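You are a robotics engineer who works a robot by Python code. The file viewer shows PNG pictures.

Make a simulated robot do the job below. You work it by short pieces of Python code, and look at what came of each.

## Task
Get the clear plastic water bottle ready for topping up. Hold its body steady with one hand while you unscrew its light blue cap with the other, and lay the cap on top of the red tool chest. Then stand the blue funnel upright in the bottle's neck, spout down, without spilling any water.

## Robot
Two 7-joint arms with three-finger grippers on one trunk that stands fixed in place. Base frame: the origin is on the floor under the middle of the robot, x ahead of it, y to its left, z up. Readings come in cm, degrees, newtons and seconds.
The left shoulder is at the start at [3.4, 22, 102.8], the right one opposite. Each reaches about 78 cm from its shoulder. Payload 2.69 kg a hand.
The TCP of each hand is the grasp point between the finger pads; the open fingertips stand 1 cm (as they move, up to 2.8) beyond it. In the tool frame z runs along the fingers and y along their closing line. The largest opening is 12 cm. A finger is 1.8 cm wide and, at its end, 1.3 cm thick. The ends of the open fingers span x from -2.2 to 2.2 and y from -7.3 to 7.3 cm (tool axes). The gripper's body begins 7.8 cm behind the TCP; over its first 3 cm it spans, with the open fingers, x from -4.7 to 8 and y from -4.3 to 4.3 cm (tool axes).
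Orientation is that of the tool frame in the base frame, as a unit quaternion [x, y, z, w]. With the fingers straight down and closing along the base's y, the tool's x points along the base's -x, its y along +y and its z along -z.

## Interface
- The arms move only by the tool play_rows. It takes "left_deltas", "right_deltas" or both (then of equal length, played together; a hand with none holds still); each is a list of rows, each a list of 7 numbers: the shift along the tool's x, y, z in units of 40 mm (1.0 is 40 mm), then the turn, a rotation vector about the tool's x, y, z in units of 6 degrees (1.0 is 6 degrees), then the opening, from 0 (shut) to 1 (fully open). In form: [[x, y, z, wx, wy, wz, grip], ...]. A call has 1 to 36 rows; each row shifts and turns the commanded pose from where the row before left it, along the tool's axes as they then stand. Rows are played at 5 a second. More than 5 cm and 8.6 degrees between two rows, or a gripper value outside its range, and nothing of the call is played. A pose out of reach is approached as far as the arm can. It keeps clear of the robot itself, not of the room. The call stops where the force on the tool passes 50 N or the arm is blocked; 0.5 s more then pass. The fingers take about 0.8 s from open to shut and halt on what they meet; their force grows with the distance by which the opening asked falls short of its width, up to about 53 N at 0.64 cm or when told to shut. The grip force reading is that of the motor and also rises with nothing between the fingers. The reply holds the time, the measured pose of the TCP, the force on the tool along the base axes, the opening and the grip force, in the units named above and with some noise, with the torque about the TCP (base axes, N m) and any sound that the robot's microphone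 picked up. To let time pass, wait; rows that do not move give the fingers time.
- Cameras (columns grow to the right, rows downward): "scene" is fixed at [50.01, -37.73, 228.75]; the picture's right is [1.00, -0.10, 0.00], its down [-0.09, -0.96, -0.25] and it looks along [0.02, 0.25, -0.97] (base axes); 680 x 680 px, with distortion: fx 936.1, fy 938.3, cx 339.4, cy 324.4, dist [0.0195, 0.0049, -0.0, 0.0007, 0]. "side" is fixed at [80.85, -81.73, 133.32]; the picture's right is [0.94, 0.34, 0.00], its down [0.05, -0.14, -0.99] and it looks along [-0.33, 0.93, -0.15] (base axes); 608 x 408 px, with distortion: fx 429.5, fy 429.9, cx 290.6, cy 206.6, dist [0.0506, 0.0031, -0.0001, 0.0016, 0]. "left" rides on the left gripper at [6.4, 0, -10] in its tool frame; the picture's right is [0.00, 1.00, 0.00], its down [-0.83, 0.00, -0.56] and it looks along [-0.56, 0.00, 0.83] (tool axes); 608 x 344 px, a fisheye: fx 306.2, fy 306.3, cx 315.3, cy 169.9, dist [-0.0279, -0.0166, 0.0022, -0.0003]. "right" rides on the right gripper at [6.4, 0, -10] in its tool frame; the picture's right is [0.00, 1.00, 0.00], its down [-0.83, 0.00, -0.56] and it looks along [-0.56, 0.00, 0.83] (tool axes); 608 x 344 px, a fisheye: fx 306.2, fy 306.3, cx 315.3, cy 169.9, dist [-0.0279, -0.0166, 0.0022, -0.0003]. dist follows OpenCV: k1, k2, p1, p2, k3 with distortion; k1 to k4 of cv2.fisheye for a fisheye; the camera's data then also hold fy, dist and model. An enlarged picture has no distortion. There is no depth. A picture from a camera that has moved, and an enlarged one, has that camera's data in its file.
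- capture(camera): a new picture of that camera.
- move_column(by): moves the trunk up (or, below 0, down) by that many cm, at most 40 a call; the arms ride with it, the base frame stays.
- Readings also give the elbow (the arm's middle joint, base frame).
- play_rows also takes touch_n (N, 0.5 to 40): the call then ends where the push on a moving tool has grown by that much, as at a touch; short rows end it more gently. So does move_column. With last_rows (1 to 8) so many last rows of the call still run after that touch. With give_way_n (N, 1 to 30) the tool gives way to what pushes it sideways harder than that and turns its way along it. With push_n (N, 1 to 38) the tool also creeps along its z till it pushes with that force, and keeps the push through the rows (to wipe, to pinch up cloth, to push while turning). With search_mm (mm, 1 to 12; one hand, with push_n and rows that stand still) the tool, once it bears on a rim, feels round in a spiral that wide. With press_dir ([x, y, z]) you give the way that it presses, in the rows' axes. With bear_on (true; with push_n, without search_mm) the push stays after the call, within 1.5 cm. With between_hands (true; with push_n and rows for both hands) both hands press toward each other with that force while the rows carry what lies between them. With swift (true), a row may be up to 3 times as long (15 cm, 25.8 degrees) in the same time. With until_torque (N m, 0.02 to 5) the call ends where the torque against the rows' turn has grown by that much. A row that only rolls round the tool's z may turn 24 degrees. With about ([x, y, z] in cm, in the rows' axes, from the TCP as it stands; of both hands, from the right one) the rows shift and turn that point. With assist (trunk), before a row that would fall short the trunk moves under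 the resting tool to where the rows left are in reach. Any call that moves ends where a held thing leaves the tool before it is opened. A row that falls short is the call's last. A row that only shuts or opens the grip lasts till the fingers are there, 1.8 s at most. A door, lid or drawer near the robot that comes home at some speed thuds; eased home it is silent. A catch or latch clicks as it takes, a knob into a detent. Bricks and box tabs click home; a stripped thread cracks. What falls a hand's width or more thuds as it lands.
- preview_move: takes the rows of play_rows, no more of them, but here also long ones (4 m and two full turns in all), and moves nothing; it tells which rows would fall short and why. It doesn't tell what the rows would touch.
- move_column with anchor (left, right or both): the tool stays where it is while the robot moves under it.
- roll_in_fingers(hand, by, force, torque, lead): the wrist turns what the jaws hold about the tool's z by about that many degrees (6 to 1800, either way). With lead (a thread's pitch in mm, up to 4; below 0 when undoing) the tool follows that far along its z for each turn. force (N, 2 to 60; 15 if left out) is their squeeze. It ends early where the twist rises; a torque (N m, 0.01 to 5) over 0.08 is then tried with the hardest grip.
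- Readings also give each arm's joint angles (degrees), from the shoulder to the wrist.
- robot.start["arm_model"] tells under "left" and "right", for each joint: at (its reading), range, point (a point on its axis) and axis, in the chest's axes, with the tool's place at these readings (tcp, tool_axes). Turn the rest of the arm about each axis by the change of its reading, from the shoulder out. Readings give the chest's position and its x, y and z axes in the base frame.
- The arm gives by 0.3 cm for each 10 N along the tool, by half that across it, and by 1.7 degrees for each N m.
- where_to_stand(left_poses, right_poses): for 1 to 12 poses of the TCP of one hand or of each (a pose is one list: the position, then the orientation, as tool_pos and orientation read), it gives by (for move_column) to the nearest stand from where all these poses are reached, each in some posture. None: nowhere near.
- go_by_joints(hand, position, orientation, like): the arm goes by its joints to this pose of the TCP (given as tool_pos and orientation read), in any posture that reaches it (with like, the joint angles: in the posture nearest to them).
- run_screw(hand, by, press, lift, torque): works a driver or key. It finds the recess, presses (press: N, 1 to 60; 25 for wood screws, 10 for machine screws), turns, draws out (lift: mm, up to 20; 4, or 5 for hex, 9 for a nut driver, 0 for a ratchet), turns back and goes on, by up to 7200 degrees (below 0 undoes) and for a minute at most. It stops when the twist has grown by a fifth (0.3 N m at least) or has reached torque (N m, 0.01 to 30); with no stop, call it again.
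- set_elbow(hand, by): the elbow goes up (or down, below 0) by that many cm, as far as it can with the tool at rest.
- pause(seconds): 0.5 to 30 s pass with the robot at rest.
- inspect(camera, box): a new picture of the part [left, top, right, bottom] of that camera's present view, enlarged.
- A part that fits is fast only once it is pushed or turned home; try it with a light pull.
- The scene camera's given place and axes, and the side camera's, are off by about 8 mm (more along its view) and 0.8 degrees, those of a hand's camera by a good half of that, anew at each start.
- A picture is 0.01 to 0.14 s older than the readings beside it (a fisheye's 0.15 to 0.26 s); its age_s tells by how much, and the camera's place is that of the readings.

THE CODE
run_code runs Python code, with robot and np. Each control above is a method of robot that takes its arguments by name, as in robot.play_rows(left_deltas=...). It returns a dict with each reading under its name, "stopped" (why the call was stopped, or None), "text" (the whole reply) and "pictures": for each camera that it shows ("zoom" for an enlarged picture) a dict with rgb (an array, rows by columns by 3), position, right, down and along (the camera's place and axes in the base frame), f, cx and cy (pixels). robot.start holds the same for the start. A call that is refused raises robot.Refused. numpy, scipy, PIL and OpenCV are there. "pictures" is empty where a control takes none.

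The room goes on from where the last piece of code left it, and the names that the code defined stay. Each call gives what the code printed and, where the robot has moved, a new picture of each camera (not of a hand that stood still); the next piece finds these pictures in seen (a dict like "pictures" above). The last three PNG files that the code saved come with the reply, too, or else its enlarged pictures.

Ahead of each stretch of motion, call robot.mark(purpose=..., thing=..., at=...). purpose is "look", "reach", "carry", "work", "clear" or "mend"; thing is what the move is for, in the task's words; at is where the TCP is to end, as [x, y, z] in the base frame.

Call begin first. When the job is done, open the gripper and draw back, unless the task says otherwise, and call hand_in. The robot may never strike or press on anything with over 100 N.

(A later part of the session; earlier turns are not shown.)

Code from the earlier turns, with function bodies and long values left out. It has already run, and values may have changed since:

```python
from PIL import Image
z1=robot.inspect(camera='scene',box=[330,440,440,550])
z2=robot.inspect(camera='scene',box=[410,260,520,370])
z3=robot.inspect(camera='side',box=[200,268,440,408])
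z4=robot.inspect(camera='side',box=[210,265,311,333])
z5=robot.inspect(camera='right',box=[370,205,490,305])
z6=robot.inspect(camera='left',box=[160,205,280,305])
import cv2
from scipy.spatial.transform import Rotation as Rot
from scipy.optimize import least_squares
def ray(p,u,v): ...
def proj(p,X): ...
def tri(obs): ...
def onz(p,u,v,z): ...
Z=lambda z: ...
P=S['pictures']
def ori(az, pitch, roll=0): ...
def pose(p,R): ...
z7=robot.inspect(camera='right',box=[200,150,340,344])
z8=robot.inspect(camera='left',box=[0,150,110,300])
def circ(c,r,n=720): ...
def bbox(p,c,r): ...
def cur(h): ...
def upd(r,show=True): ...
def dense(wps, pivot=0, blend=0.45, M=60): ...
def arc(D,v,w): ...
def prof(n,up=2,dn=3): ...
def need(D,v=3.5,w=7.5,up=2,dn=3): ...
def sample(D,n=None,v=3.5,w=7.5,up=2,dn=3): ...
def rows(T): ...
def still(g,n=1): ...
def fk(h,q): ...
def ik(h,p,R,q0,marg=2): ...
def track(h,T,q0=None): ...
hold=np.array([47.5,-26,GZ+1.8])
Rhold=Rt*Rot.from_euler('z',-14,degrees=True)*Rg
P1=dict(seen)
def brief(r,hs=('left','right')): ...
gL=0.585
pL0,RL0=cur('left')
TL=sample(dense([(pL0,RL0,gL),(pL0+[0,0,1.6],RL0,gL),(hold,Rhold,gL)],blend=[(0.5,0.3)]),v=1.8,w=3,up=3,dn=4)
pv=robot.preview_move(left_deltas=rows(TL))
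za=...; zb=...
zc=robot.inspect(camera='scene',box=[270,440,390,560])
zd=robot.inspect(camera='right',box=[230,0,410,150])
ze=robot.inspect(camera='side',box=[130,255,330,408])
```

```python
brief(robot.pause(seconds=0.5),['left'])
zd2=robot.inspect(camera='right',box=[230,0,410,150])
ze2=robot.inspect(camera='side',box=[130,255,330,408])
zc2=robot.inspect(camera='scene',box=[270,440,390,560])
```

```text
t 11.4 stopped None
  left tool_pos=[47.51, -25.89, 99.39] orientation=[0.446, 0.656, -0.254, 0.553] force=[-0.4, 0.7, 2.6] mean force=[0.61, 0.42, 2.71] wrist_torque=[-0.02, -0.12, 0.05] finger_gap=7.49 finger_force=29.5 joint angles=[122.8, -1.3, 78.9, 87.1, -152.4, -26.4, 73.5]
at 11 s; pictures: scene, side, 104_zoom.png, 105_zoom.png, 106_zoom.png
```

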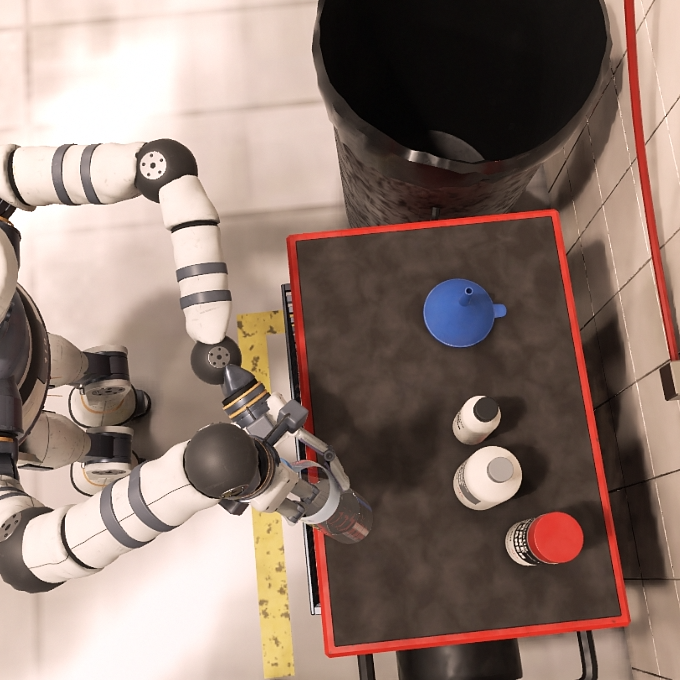

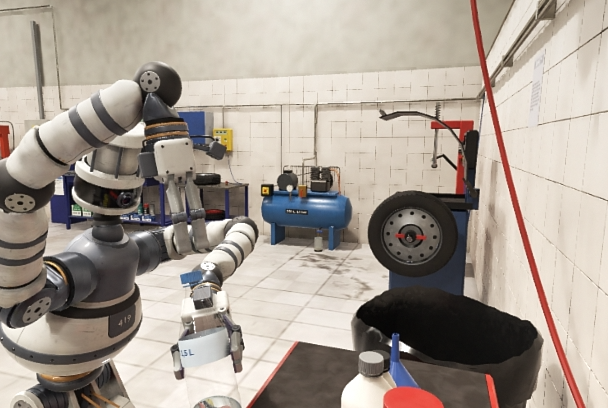

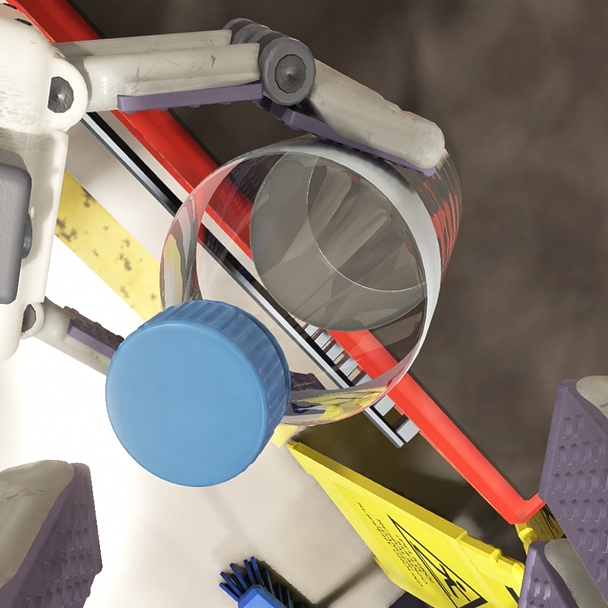

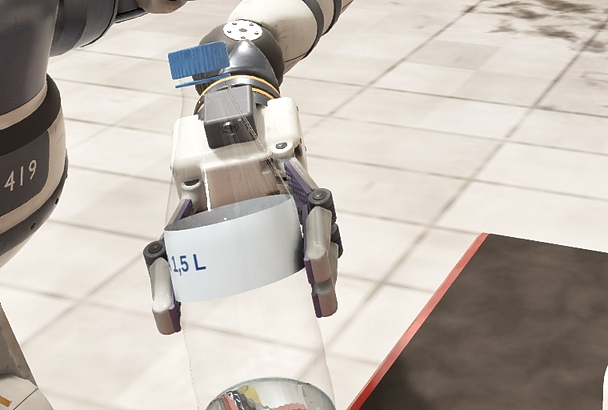

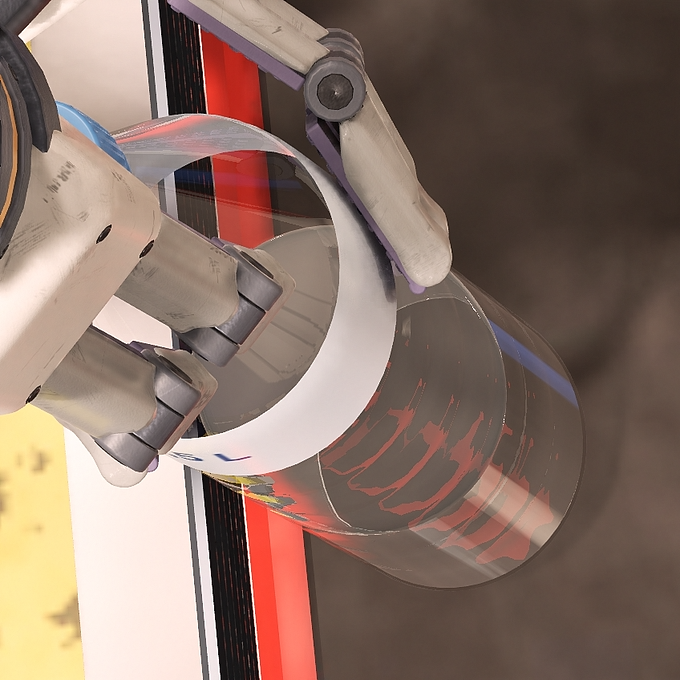

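```python
from scipy.spatial import cKDTree
def basis(a):
    a=np.array(a,float)/np.linalg.norm(a);u=np.cross(a,[0,1,0.01]);u/=np.linalg.norm(u);return u,np.cross(a,u),a
def circ3(c,a,r,n=900):
    u,v,a=basis(a);t=np.linspace(0,2*np.pi,n)[:,None];return np.array(c)+r*(np.cos(t)*u+np.sin(t)*v)
def adj(p,d):
    q=dict(p);C=np.stack([p['right'],p['down'],p['along']],1);C2=C@Rot.from_rotvec(np.radians(d[3:6])).as_matrix()
    q['position']=np.array(p['position'])+C@d[:3];q['right'],q['down'],q['along']=C2.T;return q
def cdist(p,c,a,r,pts):
    q=proj(p,circ3(c,a,r,360));pts=np.array(pts,float);_,i=cKDTree(q[:-1]).query(pts)
    t=q[i+1]-q[i];t/=np.linalg.norm(t,axis=1)[:,None]+1e-9;e=pts-q[i];return e[:,0]*t[:,1]-e[:,1]*t[:,0]
def draw(p,curves,name,sc=1):
    im=cv2.resize(np.ascontiguousarray(p['rgb']),None,fx=sc,fy=sc,interpolation=cv2.INTER_CUBIC)
    for C in curves: cv2.polylines(im,[(((proj(p,C)+.5)*sc-.5)*16).astype(np.int32)],False,(0,255,0),1,cv2.LINE_AA,4)
    if name: Image.fromarray(im).save(name)
    return im
cams=['scene','side','left','right']
PTS=[[('scene',Z(z2),364,191),('side',Z(z3),495.5,199),('right',Z(z5),338.5,439.5),('left',Z(z6),232,453.5)],
     [('scene',Z(z1),361,313),('side',Z(z4),289,117),('right',P1['right'],477,8)],
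     [('scene',Z(z1),358,320),('side',Z(z4),289,149),('left',Z(z8),53,217)],
     [('scene',Z(z1),338,355),('side',Z(z3),149,238),('right',Z(z7),305,364)],
     [('scene',P['scene'],296,241),('left',P['left'],277,130),('side',Z(z3),251,218)],
     [('scene',P['scene'],552,217),('left',P['left'],291,290),('right',Z(z5),424,413),('side',P['side'],486,374)],
     [('scene',P['scene'],618,617),('right',Z(z7),157,399)],
     [('scene',P['scene'],487,409),('right',Z(z7),537,487)]]
CIR=[('right',Z(zd2),0,0,[(106,398),(115,355),(140,330),(185,318),(230,332),(258,365),(264,405),(250,455),(220,480),(185,487),(145,472),(117,440)]),
     ('right',Z(zd2),1,1,[(163,270),(178,212),(215,168),(270,145),(330,147),(385,178),(420,235),(425,300),(408,360),(370,402),(310,424)]),
     ('scene',Z(zc2),1,1,[(200,114),(262,131),(315,180),(338,255),(325,330),(285,390),(230,428)]),
     ('scene',Z(zc2),2,1,[(375,225),(396,290),(388,360),(355,420),(300,462),(230,476)]),
     ('scene',Z(zc2),3,2,[(578,400),(584,450),(572,505),(540,552),(495,580),(445,588)]),
     ('side',Z(ze2),1,1,[(163,232),(195,228),(240,219),(280,206),(298,200),(265,196),(220,205)]),
     ('side',Z(ze2),2,1,[(178,301),(215,299),(260,288),(295,273)])]
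def res(x):
    d={c:x[6*i:6*i+6] for i,c in enumerate(cams)};c0=x[24:27];a=np.r_[x[27:29],1];a/=np.linalg.norm(a)
    s=np.r_[0,x[29:32]];rr=x[32:35];o=[]
    for c in cams: o+=list(d[c]/(np.array([.5,.5,1,.5,.5,.5])*(1 if c in('scene','side') else .55)))
    o+=list((s[1:]-[-10,-14.1,-31.3])/.3)+list((rr-[1.62,3.87,3.8])/.1)
    for k,ob in enumerate(PTS):
        X=x[35+3*k:38+3*k]
        for c,p,u,v in ob:
            O,D=ray(adj(p,d[c]),u,v);w=X-O;o+=list(np.cross(w/np.linalg.norm(w),D)/({'scene':.0007,'side':.0015}.get(c,.003)))
    for c,p,i,j,pts in CIR: o+=list(cdist(adj(p,d[c]),c0+a*s[i],a,rr[j],pts)/4)
    o+=list((proj(adj(Z(za),d['side']),c0)[0]-[211,260])/1.5)
    return np.array(o)
x0=np.r_[np.zeros(24),43.9,-24.6,112.5,-.28,.2,-10,-14.1,-31.3,1.62,3.87,3.8,np.concatenate([tri([o[1:] for o in ob])[0] for ob in PTS])]
f=least_squares(res,x0,loss='soft_l1');x=f.x
CAL={c:x[6*i:6*i+6] for i,c in enumerate(cams)}
capT=x[24:27];axB=np.r_[x[27:29],1];axB/=np.linalg.norm(axB)
print(f.cost,CAL);print(capT,np.round(axB,3).tolist(),np.degrees(np.arccos(axB[2])),x[29:35]);print(x[35:].reshape(-1,3))
bot=capT+axB*x[31];print('bottom',bot,'lowest',bot[2]-3.8*np.hypot(*axB[:2]))
pL,RL=cur('left');ax_t=RL.inv().apply(axB);c_t=RL.inv().apply(capT-pL);print('in left tool',ax_t,c_t-ax_t*(c_t@ax_t),c_t@ax_t)
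cv=[circ3(capT+axB*s,axB,r) for s,r in ((0,x[32]),(x[29],x[33]),(x[30],x[33]),(x[31],x[34]))]
draw(adj(Z(zd2),CAL['right']),cv,'a.png');draw(adj(Z(zc2),CAL['scene']),cv,'b.png');draw(adj(Z(ze2),CAL['side']),cv,'c.png');
```

```text
24.905567448898964 {'scene': array([-0.18,  0.21, -0.08,  0.54,  0.34,  0.25]), 'side': array([ 0.25,  0.13, -0.48, -0.  ,  0.19, -0.09]), 'left': array([ 0.11,  0.11, -0.05, -0.26,  0.19, -0.03]), 'right': array([-0.32, -0.01,  0.03, -0.2 , -0.16, -0.22])}
[ 43.72 -24.26 112.27] [-0.298, 0.163, 0.94] 19.875573008455195 [ -9.86 -13.96 -31.13   1.69   3.91   3.69]
[[ 73.88   1.36  95.28]
 [ 57.24 -28.33 113.08]
 [ 57.32 -28.22 112.3 ]
 [ 57.36 -28.2  103.3 ]
 [ 48.75  16.55  82.47]
 [ 91.79  16.54  82.39]
 [ 90.94 -47.29  83.47]
 [ 73.15 -17.29 100.05]]
bottom [ 53.01 -29.34  82.99] lowest 81.70164587806715
in left tool [-0.85 -0.03 -0.53] [-0.34 -0.03  0.55] 13.509076048593393
at 11 s; pictures: a.png, b.png, c.png
```

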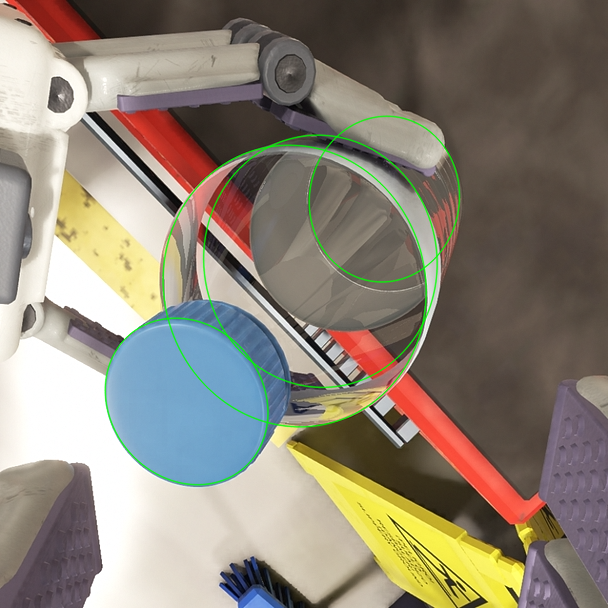

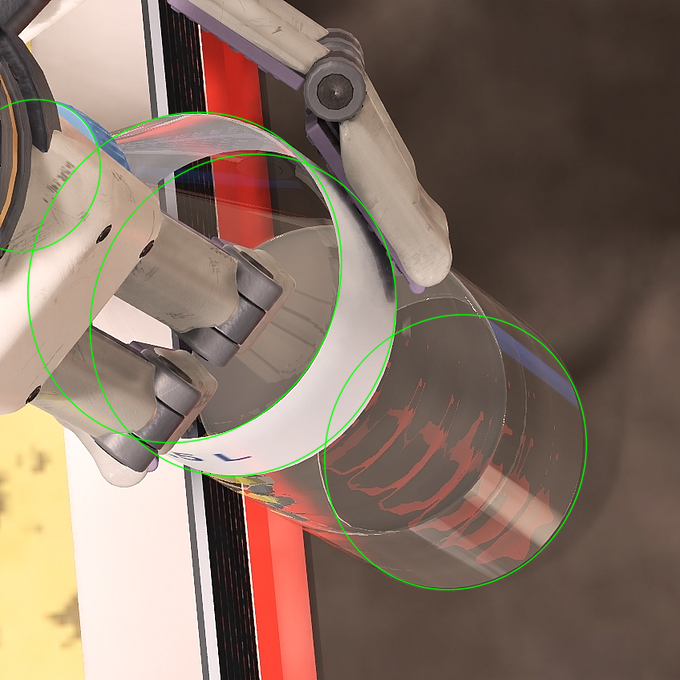

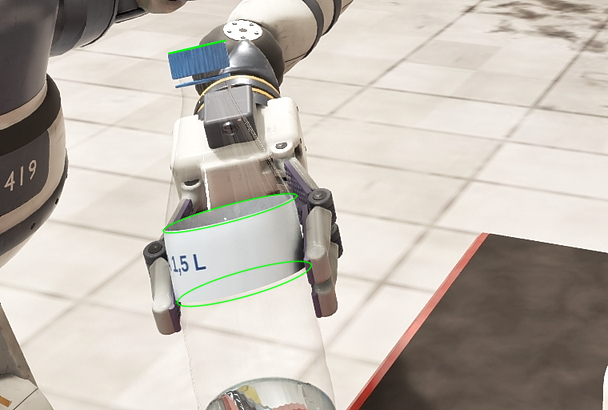

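```python
def align(R,zdir):
    z=R.apply([0,0,1]);v=np.cross(z,zdir);s=np.linalg.norm(v)
    return Rot.from_rotvec(v/max(s,1e-9)*np.arctan2(s,z@zdir))*R
pR,RR=cur('right');Rc=align(RR,-axB);pc=capT+axB*1.3
gL=0.555
TR=sample(dense([(pR,RR,0.55),(pc+axB*3.0,Rc,0.55),(pc,Rc,0.55)],blend=[(0.4,0.4)]),v=1.5,w=3.5)
pv=robot.preview_move(right_deltas=rows(TR)+[[0,0,0,0,0,-4,0.55]]*13);print(len(TR),pv['text'])
robot.mark(purpose='reach',thing="light blue cap",at=[float(x) for x in pc])
brief(robot.play_rows(right_deltas=rows(TR),left_deltas=still(gL,len(TR)-1)))
za=robot.inspect(camera='side',box=[140,235,250,309])
zb=robot.inspect(camera='right',box=[200,0,440,260])
zc=robot.inspect(camera='side',box=[130,255,330,408])
```

```text
9 right hand would fall short: row 5, 6, 7, 8 (row 5: joint 1, 7 at its end (1 is at the shoulder); short by 0.4 cm and 1.0 degrees; another posture of the arm reaches the last pose; with assist the robot looks for a place from which the rows are in reach)
t 13.0 stopped None
  left tool_pos=[47.51, -25.9, 99.39] orientation=[0.446, 0.655, -0.254, 0.554] force=[1.2, 1.0, 3.6] wrist_torque=[0.04, -0.29, 0.08] finger_gap=7.19 finger_force=40.5 joint angles=[122.2, -1.4, 78.9, 86.9, -152.9, -26.5, 73.6]
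  right tool_pos=[42.96, -23.79, 115.64] orientation=[0.912, 0.373, 0.107, 0.133] force=[-0.2, -0.1, -0.3] wrist_torque=[0.02, 0.03, 0.0] finger_gap=6.76 finger_force=0.1 joint angles=[169.2, 32.1, 64.2, 77.8, -62.7, -103.6, 172.5]
  * right hand out of reach, approached as far as the arm can row 6 (row 6: joint 1, 7 at its end (1 is at the shoulder); short by 1.1 cm and 0.0 degrees)
  * left joints allow a turn about the tool's z of [270.0, -180.0]
  * right joints allow a turn about the tool's z of [0.0, -350.0]
at 13 s; pictures: scene, right, side, 110_zoom.png, 111_zoom.png, 112_zoom.png
```

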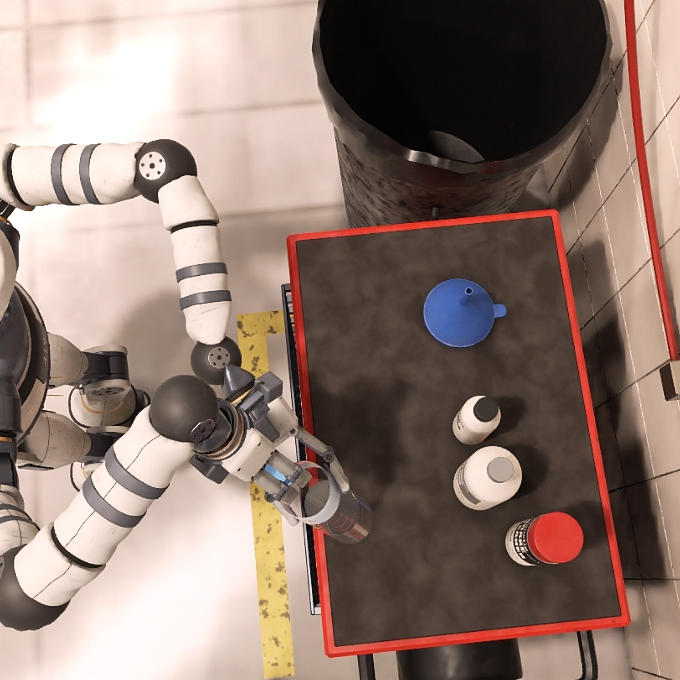

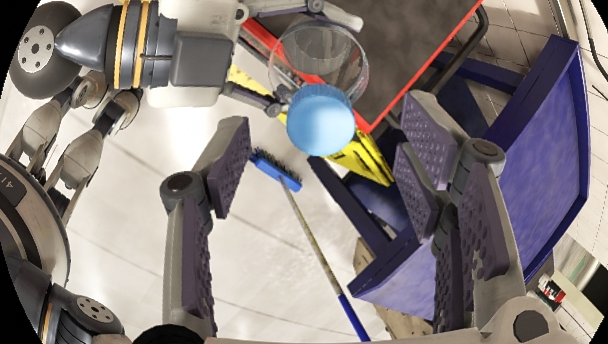

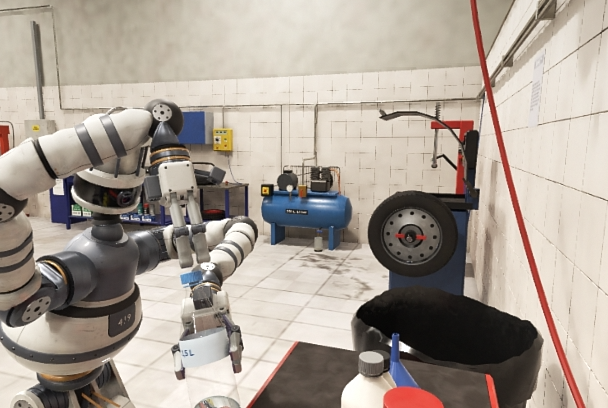

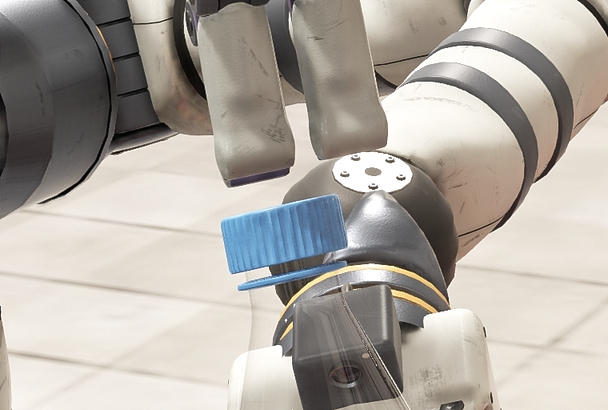

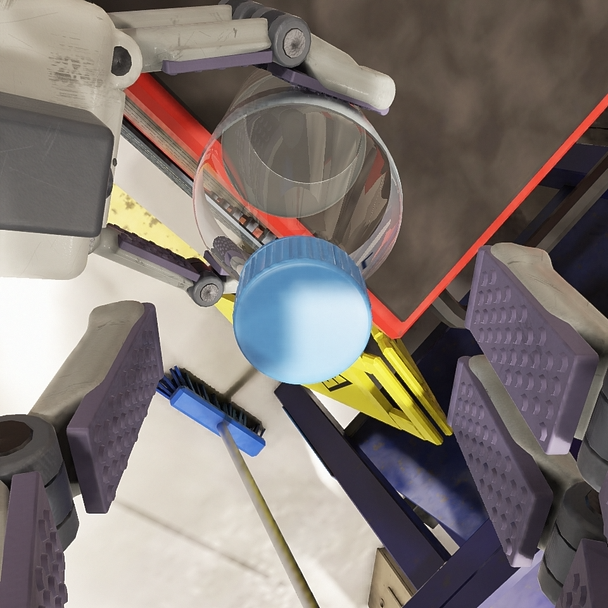

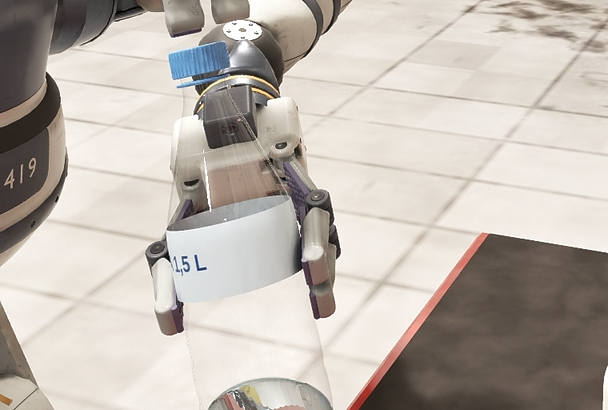

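```python
pR,RR=cur('right');pRa,RRa=pR,RR;ZA,ZB=Z(za),Z(zb)
pads=[(.9,-1,0,153,304),(-.9,-1,0,163,375),(2.2,1,0,483,246),(.4,1,0,466,325),(-.4,1,0,457,358),(-2.2,1,0,448,414),(.9,-1,1,77,433),(-.9,-1,1,107,513),(2.2,1,1,577,357),(.4,1,1,551,454),(-.4,1,1,533,495),(-2.2,1,1,511,566)]
cappts=[(233,318),(241,288),(268,265),(302,258),(337,266),(363,290),(371,322),(361,356),(335,378),(302,384),(268,376),(242,352)]
labpts=[(196,195),(207,145),(245,103),(298,88),(352,103),(390,145),(402,198),(392,245),(215,255)]
def res2(x):
    dr,ds=x[:6],x[6:12];t,L=x[12:14];c=x[14:17];a=np.r_[x[17:19],1];a/=np.linalg.norm(a)
    o=list((dr-CAL['right'])/[.25,.25,.4,.25,.25,.25])+list((ds-CAL['side'])/[.3,.3,.7,.3,.3,.4])+[(t-2.45)/.15,(x[19]-1.69)/.04]+list((a-axB)/.012)
    p=adj(ZB,dr);s=adj(ZA,ds)
    for xx,sy,b,u,v in pads:o+=list((proj(p,pRa+RRa.apply([xx,sy*3.38,t-b*L]))[0]-[u,v])/2.5)
    o+=list(cdist(p,c,a,x[19],cappts)/1.5)+list(cdist(p,c-9.86*a,a,3.85,labpts)/5)
    o+=list((proj(s,c)[0]-[279.5,206])/2)
    o+=list((proj(s,pRa+RRa.apply([-1.3,3.55,t]))[0]-[259,180])/3)
    o+=[(proj(s,pRa+RRa.apply([0,4.2,t-.6]))[0][0]-303)/3]
    return np.array(o)
f2=least_squares(res2,np.r_[CAL['right'],CAL['side'],2.45,4.5,capT,axB[:2]/axB[2],1.69],loss='soft_l1');x=f2.x
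print(f2.cost,x);print(f2.fun)
capT2=x[14:17];ax2=np.r_[x[17:19],1];ax2/=np.linalg.norm(ax2)
print('in tool: new',RR.inv().apply(capT2-pR),np.round(RR.inv().apply(ax2),3).tolist(),'old',RR.inv().apply(capT-pR),np.round(RR.inv().apply(axB),3).tolist())
```

```text
28.8304562719279 [ -0.39  -0.01   0.49  -0.08  -0.04   0.01   0.2    0.03  -0.54   0.07   0.2   -0.08   2.44   4.71  43.74 -24.28 112.43  -0.32   0.17   1.63]
[-0.26 -0.01  1.15  0.48  0.51  0.95 -0.15 -0.33 -0.09  0.24  0.03  0.03 -0.07 -1.62 -0.16  0.1  -0.07 -0.28 -1.73 -0.39 -0.69  0.04 -2.22  0.76 -0.98  1.95 -1.14  0.67
  2.85  5.84 -1.14  1.73  2.62 -0.75 -1.24 -3.04  1.8  -0.63  1.19 -1.14  3.46  0.48 -0.91 -0.47  0.34  0.15  0.19  0.61 -0.49 -0.72  0.36  0.44  0.69  0.35  0.01 -0.16
 -0.02  0.15  0.45  0.5   0.09  0.61  0.73  0.41 -1.04 -0.81 -0.15]
in tool: new [-0.11 -0.19  3.33] [-0.003, -0.006, -1.0] old [-0.12 -0.27  3.47] [-0.003, -0.003, -1.0]
at 13 s; pictures: none, as the robot has not moved
```

```python
def ok(pv): return pv['text'].startswith('every')
pc=pR+RR.apply([-0.11,-0.19,2.02]);Rc=align(RR,-ax2)*Rot.from_euler('z',-10,degrees=True)
TR=sample(dense([(pR,RR,0.55),(pc,Rc,0.38)]),n=4)
gR=0.2
rw=rows(TR)+still(gR,3)
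pv=robot.preview_move(right_deltas=rw+[[0,0,0,0,0,-4,gR]]*13);print(pv['text'])
if ok(pv):
    robot.mark(purpose='reach',thing="light blue cap",at=[float(x) for x in pc])
    brief(robot.play_rows(right_deltas=rw))
    za=robot.inspect(camera='side',box=[140,235,250,309])
    zb=robot.inspect(camera='right',box=[200,0,440,260])
    zc=robot.inspect(camera='side',box=[130,255,330,408])
```

```text
every row is in reach
t 15.2 stopped None
  left tool_pos=[47.49, -25.9, 99.39] orientation=[0.448, 0.655, -0.254, 0.553] force=[0.8, -0.4, 4.2] mean force=[0.8, 0.33, 3.4] wrist_torque=[0.09, -0.32, 0.02] finger_gap=7.19 finger_force=40.0 joint angles=[122.3, -1.4, 78.8, 86.9, -152.7, -26.4, 73.5]
  right tool_pos=[43.15, -23.97, 113.69] orientation=[0.875, 0.452, 0.096, 0.145] force=[-0.1, -0.5, 0.3] mean force=[0.06, 0.03, 0.33] wrist_torque=[-0.04, -0.02, 0.03] finger_gap=3.28 finger_force=44.2 joint angles=[168.1, 34.2, 64.1, 82.4, -64.1, -101.3, 164.5]
  * right joints allow a turn about the tool's z of [0.0, -340.0]
at 15 s; pictures: scene, right, side, 116_zoom.png, 117_zoom.png, 118_zoom.png
```

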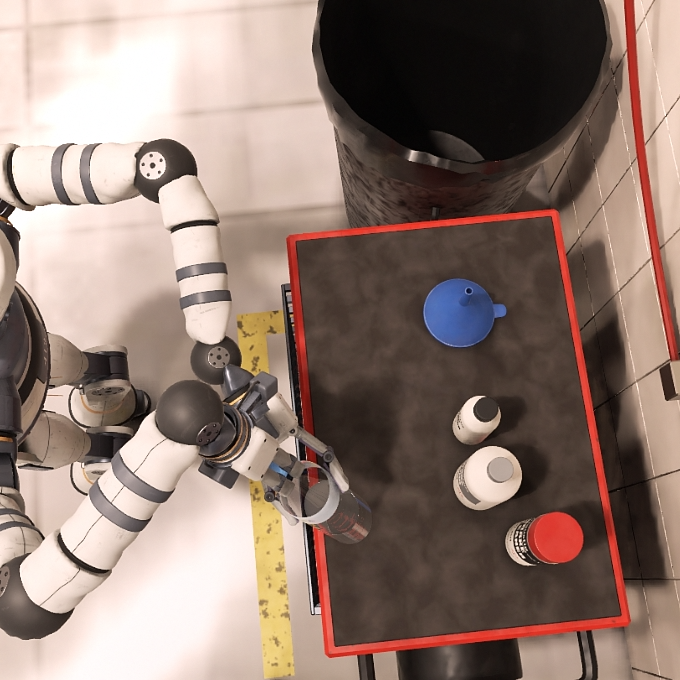

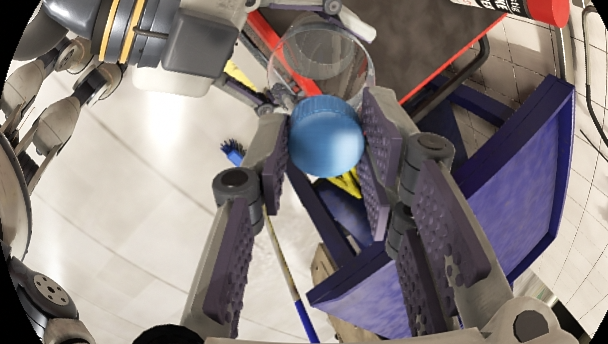

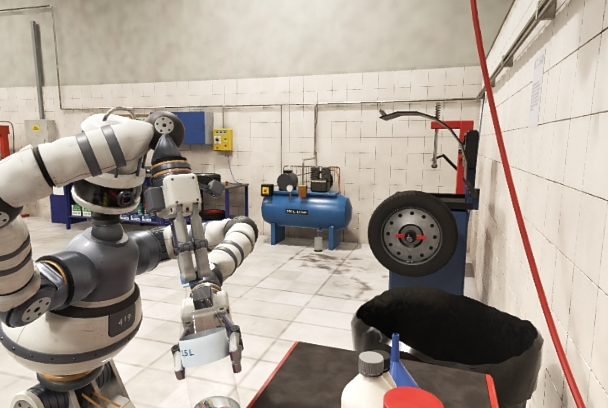

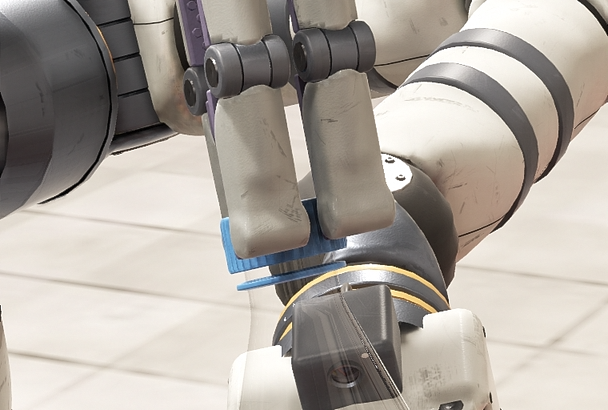

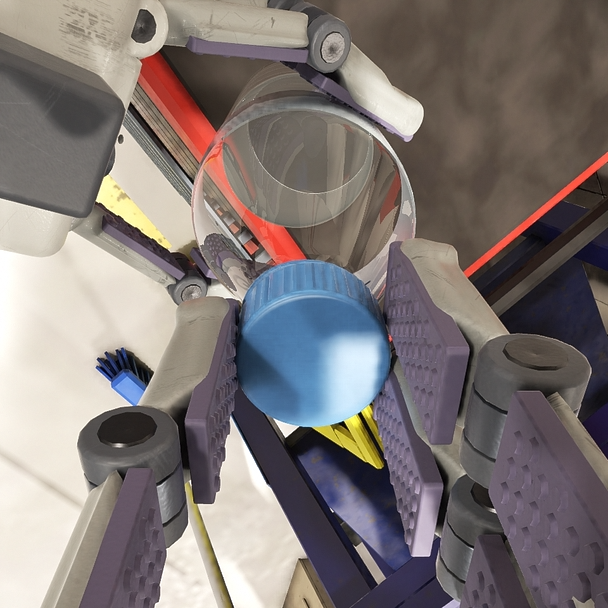

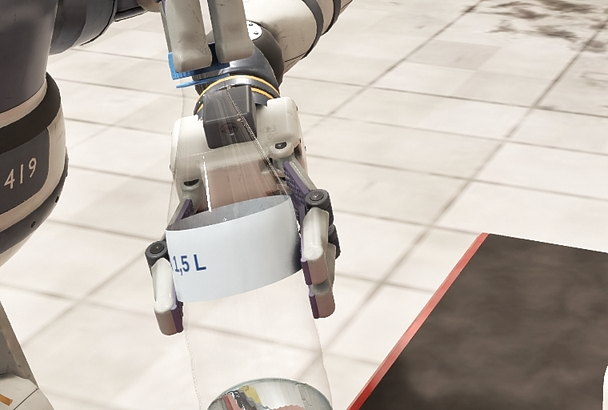

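```python
pcap0,Rcap0=cur('right')
robot.mark(purpose='work',thing="light blue cap (unscrew)",at=[float(x) for x in pcap0+ax2*0.3])
def unscrew(degs,lead=0.3): return [[0,0,-lead*d/360/4,0,0,-d/6,gR] for d in degs]
brief(robot.play_rows(right_deltas=unscrew([4,6,8,8.4,8.4,8.4])))
za=robot.inspect(camera='side',box=[140,235,250,309])
zb=robot.inspect(camera='right',box=[200,0,440,260])
zc=robot.inspect(camera='side',box=[130,255,330,408])
```

```text
t 16.8 stopped None
  left tool_pos=[47.5, -25.89, 99.39] orientation=[0.446, 0.656, -0.253, 0.554] force=[1.5, -0.1, 4.0] wrist_torque=[0.14, -0.27, 0.09] finger_gap=7.19 finger_force=40.3 joint angles=[122.7, -1.4, 78.9, 87.1, -152.5, -26.7, 73.5]
  right tool_pos=[43.24, -23.91, 113.64] orientation=[0.646, 0.743, 0.034, 0.172] force=[-1.5, 0.1, 0.2] wrist_torque=[0.0, 0.16, -0.09] finger_gap=3.28 finger_force=43.2 joint angles=[165.0, 35.4, 70.1, 82.5, -67.4, -104.6, 123.0]
  * right joints allow a turn about the tool's z of [50.0, -290.0]
at 17 s; pictures: scene, right, side, 121_zoom.png, 122_zoom.png, 123_zoom.png
```

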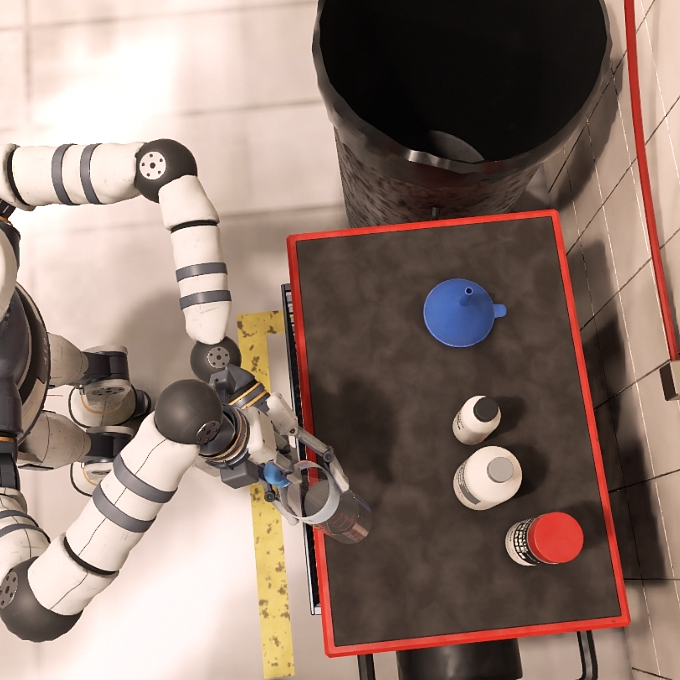

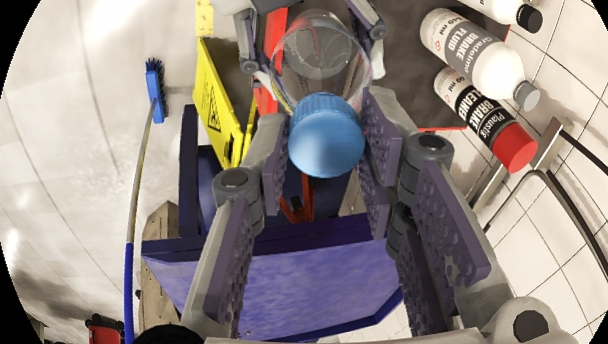

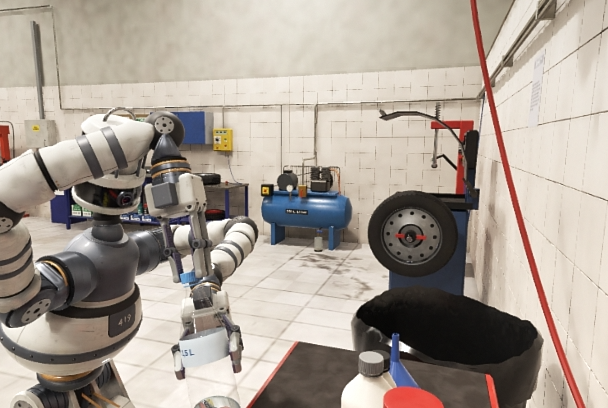

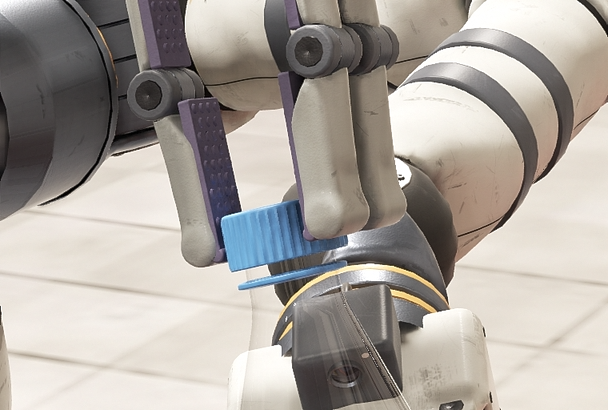

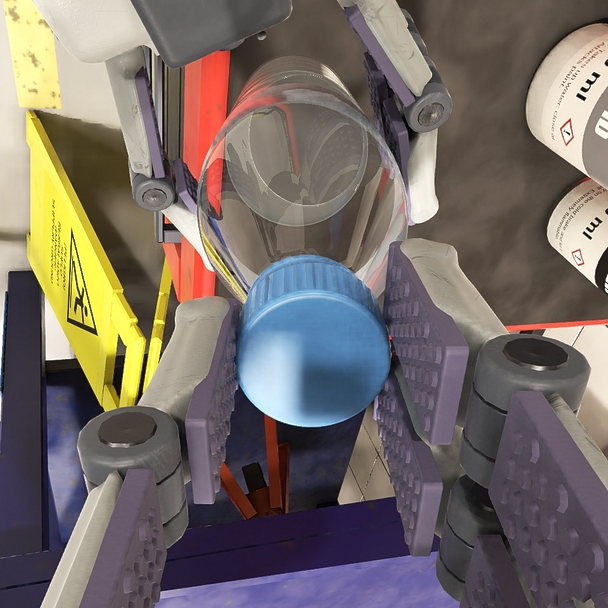

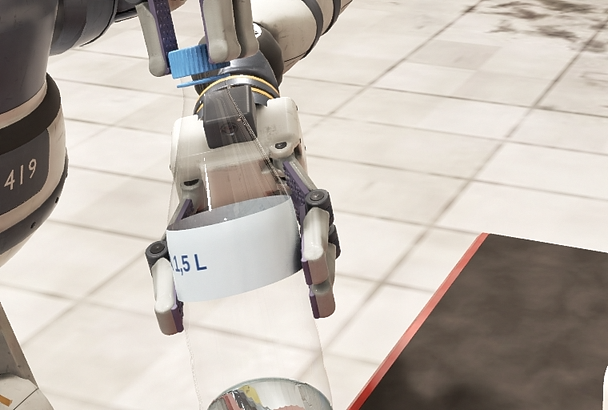

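```python
robot.mark(purpose='work',thing="light blue cap (unscrew)",at=[float(x) for x in pcap0+ax2*0.3])
degs=[8,14]+[18.3]*13+[14,8]
try:
    r=robot.play_rows(right_deltas=unscrew(degs))
except robot.Refused as e:
    print(e); r=robot.play_rows(right_deltas=[[0,0,-0.02,0,0,-8/6,gR]]+unscrew(degs[1:-1],0)+[[0,0,-0.04,0,0,-8/6,gR]])
brief(r)
za=robot.inspect(camera='side',box=[140,235,250,309])
zb=robot.inspect(camera='right',box=[200,0,440,260])
zc=robot.inspect(camera='side',box=[130,255,330,408])
print(Rcap0.inv().apply(cur('right')[0]-pcap0))
```

```text
t 20.6 stopped None
  left tool_pos=[47.46, -25.9, 99.39] orientation=[0.448, 0.655, -0.253, 0.553] force=[-0.1, 1.0, 2.5] wrist_torque=[0.1, -0.32, 0.06] finger_gap=7.19 finger_force=39.7 joint angles=[122.8, -1.4, 78.8, 87.1, -152.4, -26.6, 73.4]
  right tool_pos=[43.07, -23.94, 114.03] orientation=[0.97, 0.17, 0.136, 0.109] force=[0.1, -0.1, 0.2] wrist_torque=[-0.02, -0.04, 0.0] finger_gap=3.28 finger_force=43.9 joint angles=[155.3, 37.1, 86.1, 82.1, -75.7, -113.0, -156.3]
  * right joints allow a turn about the tool's z of [330.0, -10.0]
[-0.01  0.04 -0.35]
at 21 s; pictures: scene, right, side, 126_zoom.png, 127_zoom.png, 128_zoom.png
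```

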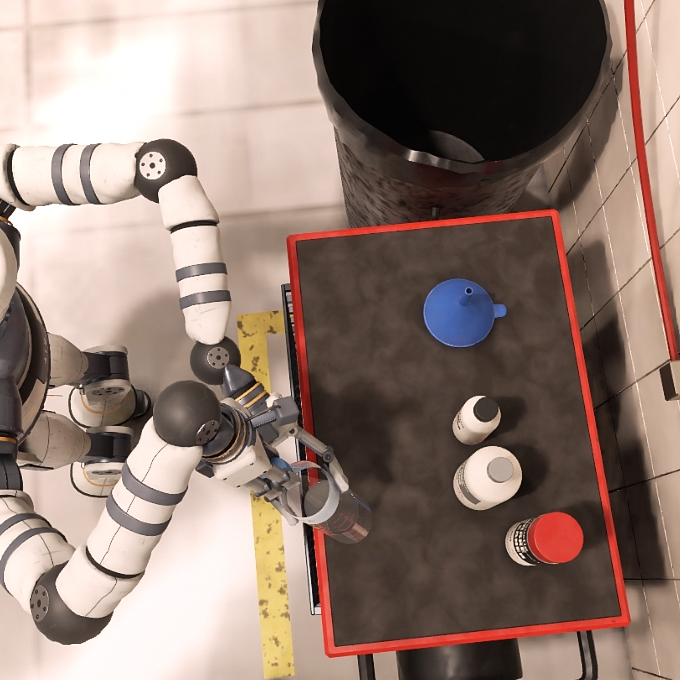

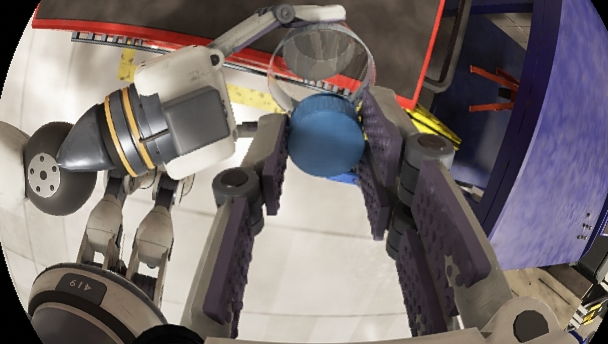

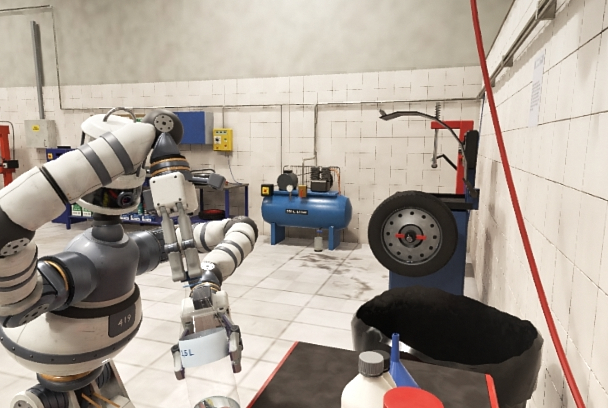

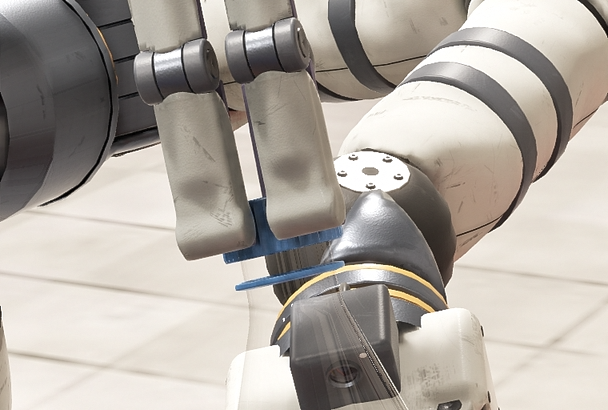

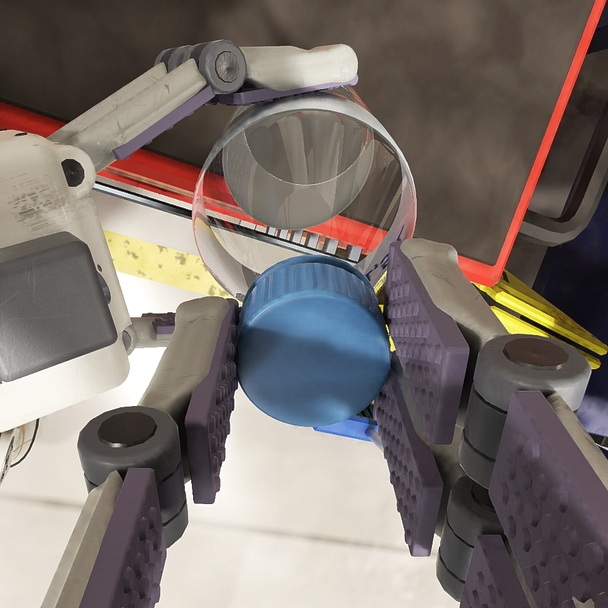

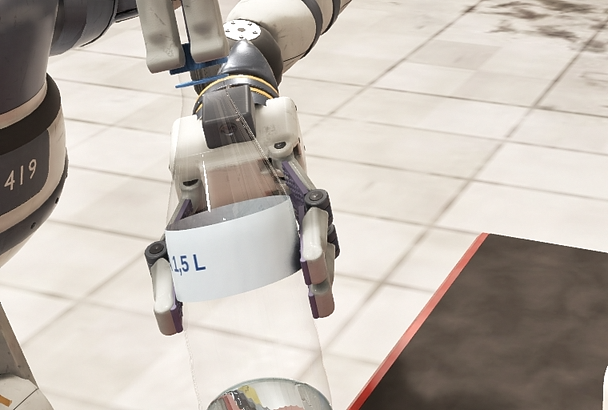

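```python
robot.mark(purpose='work',thing="light blue cap (light pull)",at=[float(x) for x in pcap0+ax2*0.55])
brief(robot.play_rows(right_deltas=[[0,0,-0.03,0,0,0,gR]]*2+still(gR,2),touch_n=4))
za=robot.inspect(camera='side',box=[140,235,250,309])
print(Rcap0.inv().apply(cur('right')[0]-pcap0))
```

```text
t 21.7 stopped None
  left tool_pos=[47.47, -25.92, 99.39] orientation=[0.448, 0.656, -0.252, 0.553] force=[0.7, 1.4, 3.0] mean force=[0.71, 0.52, 2.94] wrist_torque=[0.12, -0.31, 0.04] finger_gap=7.19 finger_force=40.0 joint angles=[122.8, -1.5, 78.8, 87.0, -152.3, -26.6, 73.4]
  right tool_pos=[43.04, -24.01, 114.11] orientation=[0.97, 0.168, 0.136, 0.108] force=[1.7, 0.9, 0.7] mean force=[0.22, 0.21, 0.31] wrist_torque=[0.04, -0.02, 0.01] finger_gap=3.28 finger_force=44.3 joint angles=[155.4, 37.0, 86.0, 81.8, -75.7, -113.1, -156.4]
  * right joints allow a turn about the tool's z of [330.0, -10.0]
[-0.08  0.08 -0.42]
at 22 s; pictures: scene, side, 131_zoom.png
```

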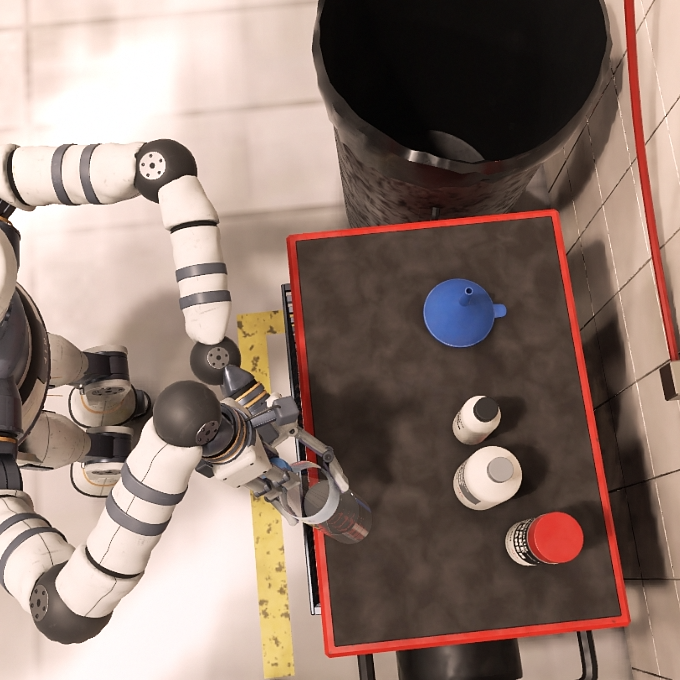

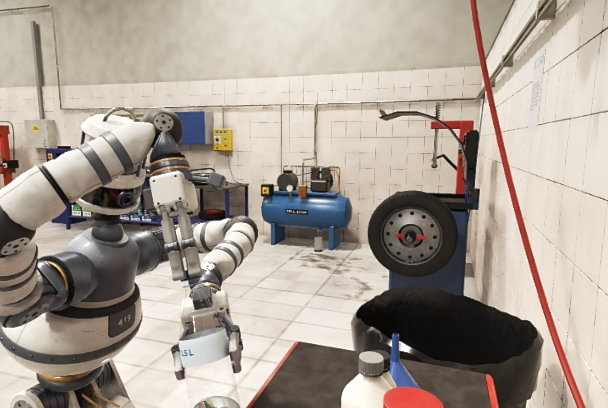

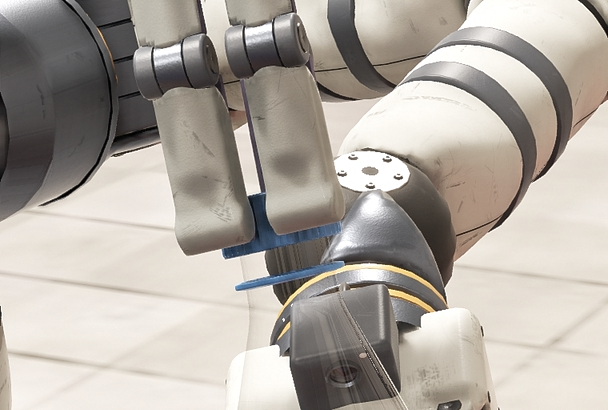

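```python
robot.mark(purpose='carry',thing="light blue cap (off the neck)",at=[float(x) for x in pcap0+ax2*2.9])
brief(robot.play_rows(right_deltas=[[0,0,-0.12,0,0,0,gR]]*5,touch_n=5))
za=robot.inspect(camera='side',box=[140,235,250,309])
zb=robot.inspect(camera='right',box=[200,0,440,260])
```

```text
t 23.1 stopped None
  left tool_pos=[47.49, -25.9, 99.4] orientation=[0.447, 0.655, -0.254, 0.553] force=[1.7, 0.5, 3.3] wrist_torque=[0.11, -0.31, 0.04] finger_gap=7.19 finger_force=39.8 joint angles=[122.7, -1.4, 78.8, 87.0, -152.4, -26.5, 73.5]
  right tool_pos=[42.35, -23.57, 116.44] orientation=[0.97, 0.168, 0.136, 0.108] force=[0.1, 0.4, -1.0] wrist_torque=[0.01, 0.0, -0.03] finger_gap=3.28 finger_force=43.4 joint angles=[157.9, 34.5, 86.2, 77.5, -74.5, -115.6, -157.9]
  * right joints allow a turn about the tool's z of [330.0, -10.0]
at 23 s; pictures: scene, right, side, 134_zoom.png, 135_zoom.png
```

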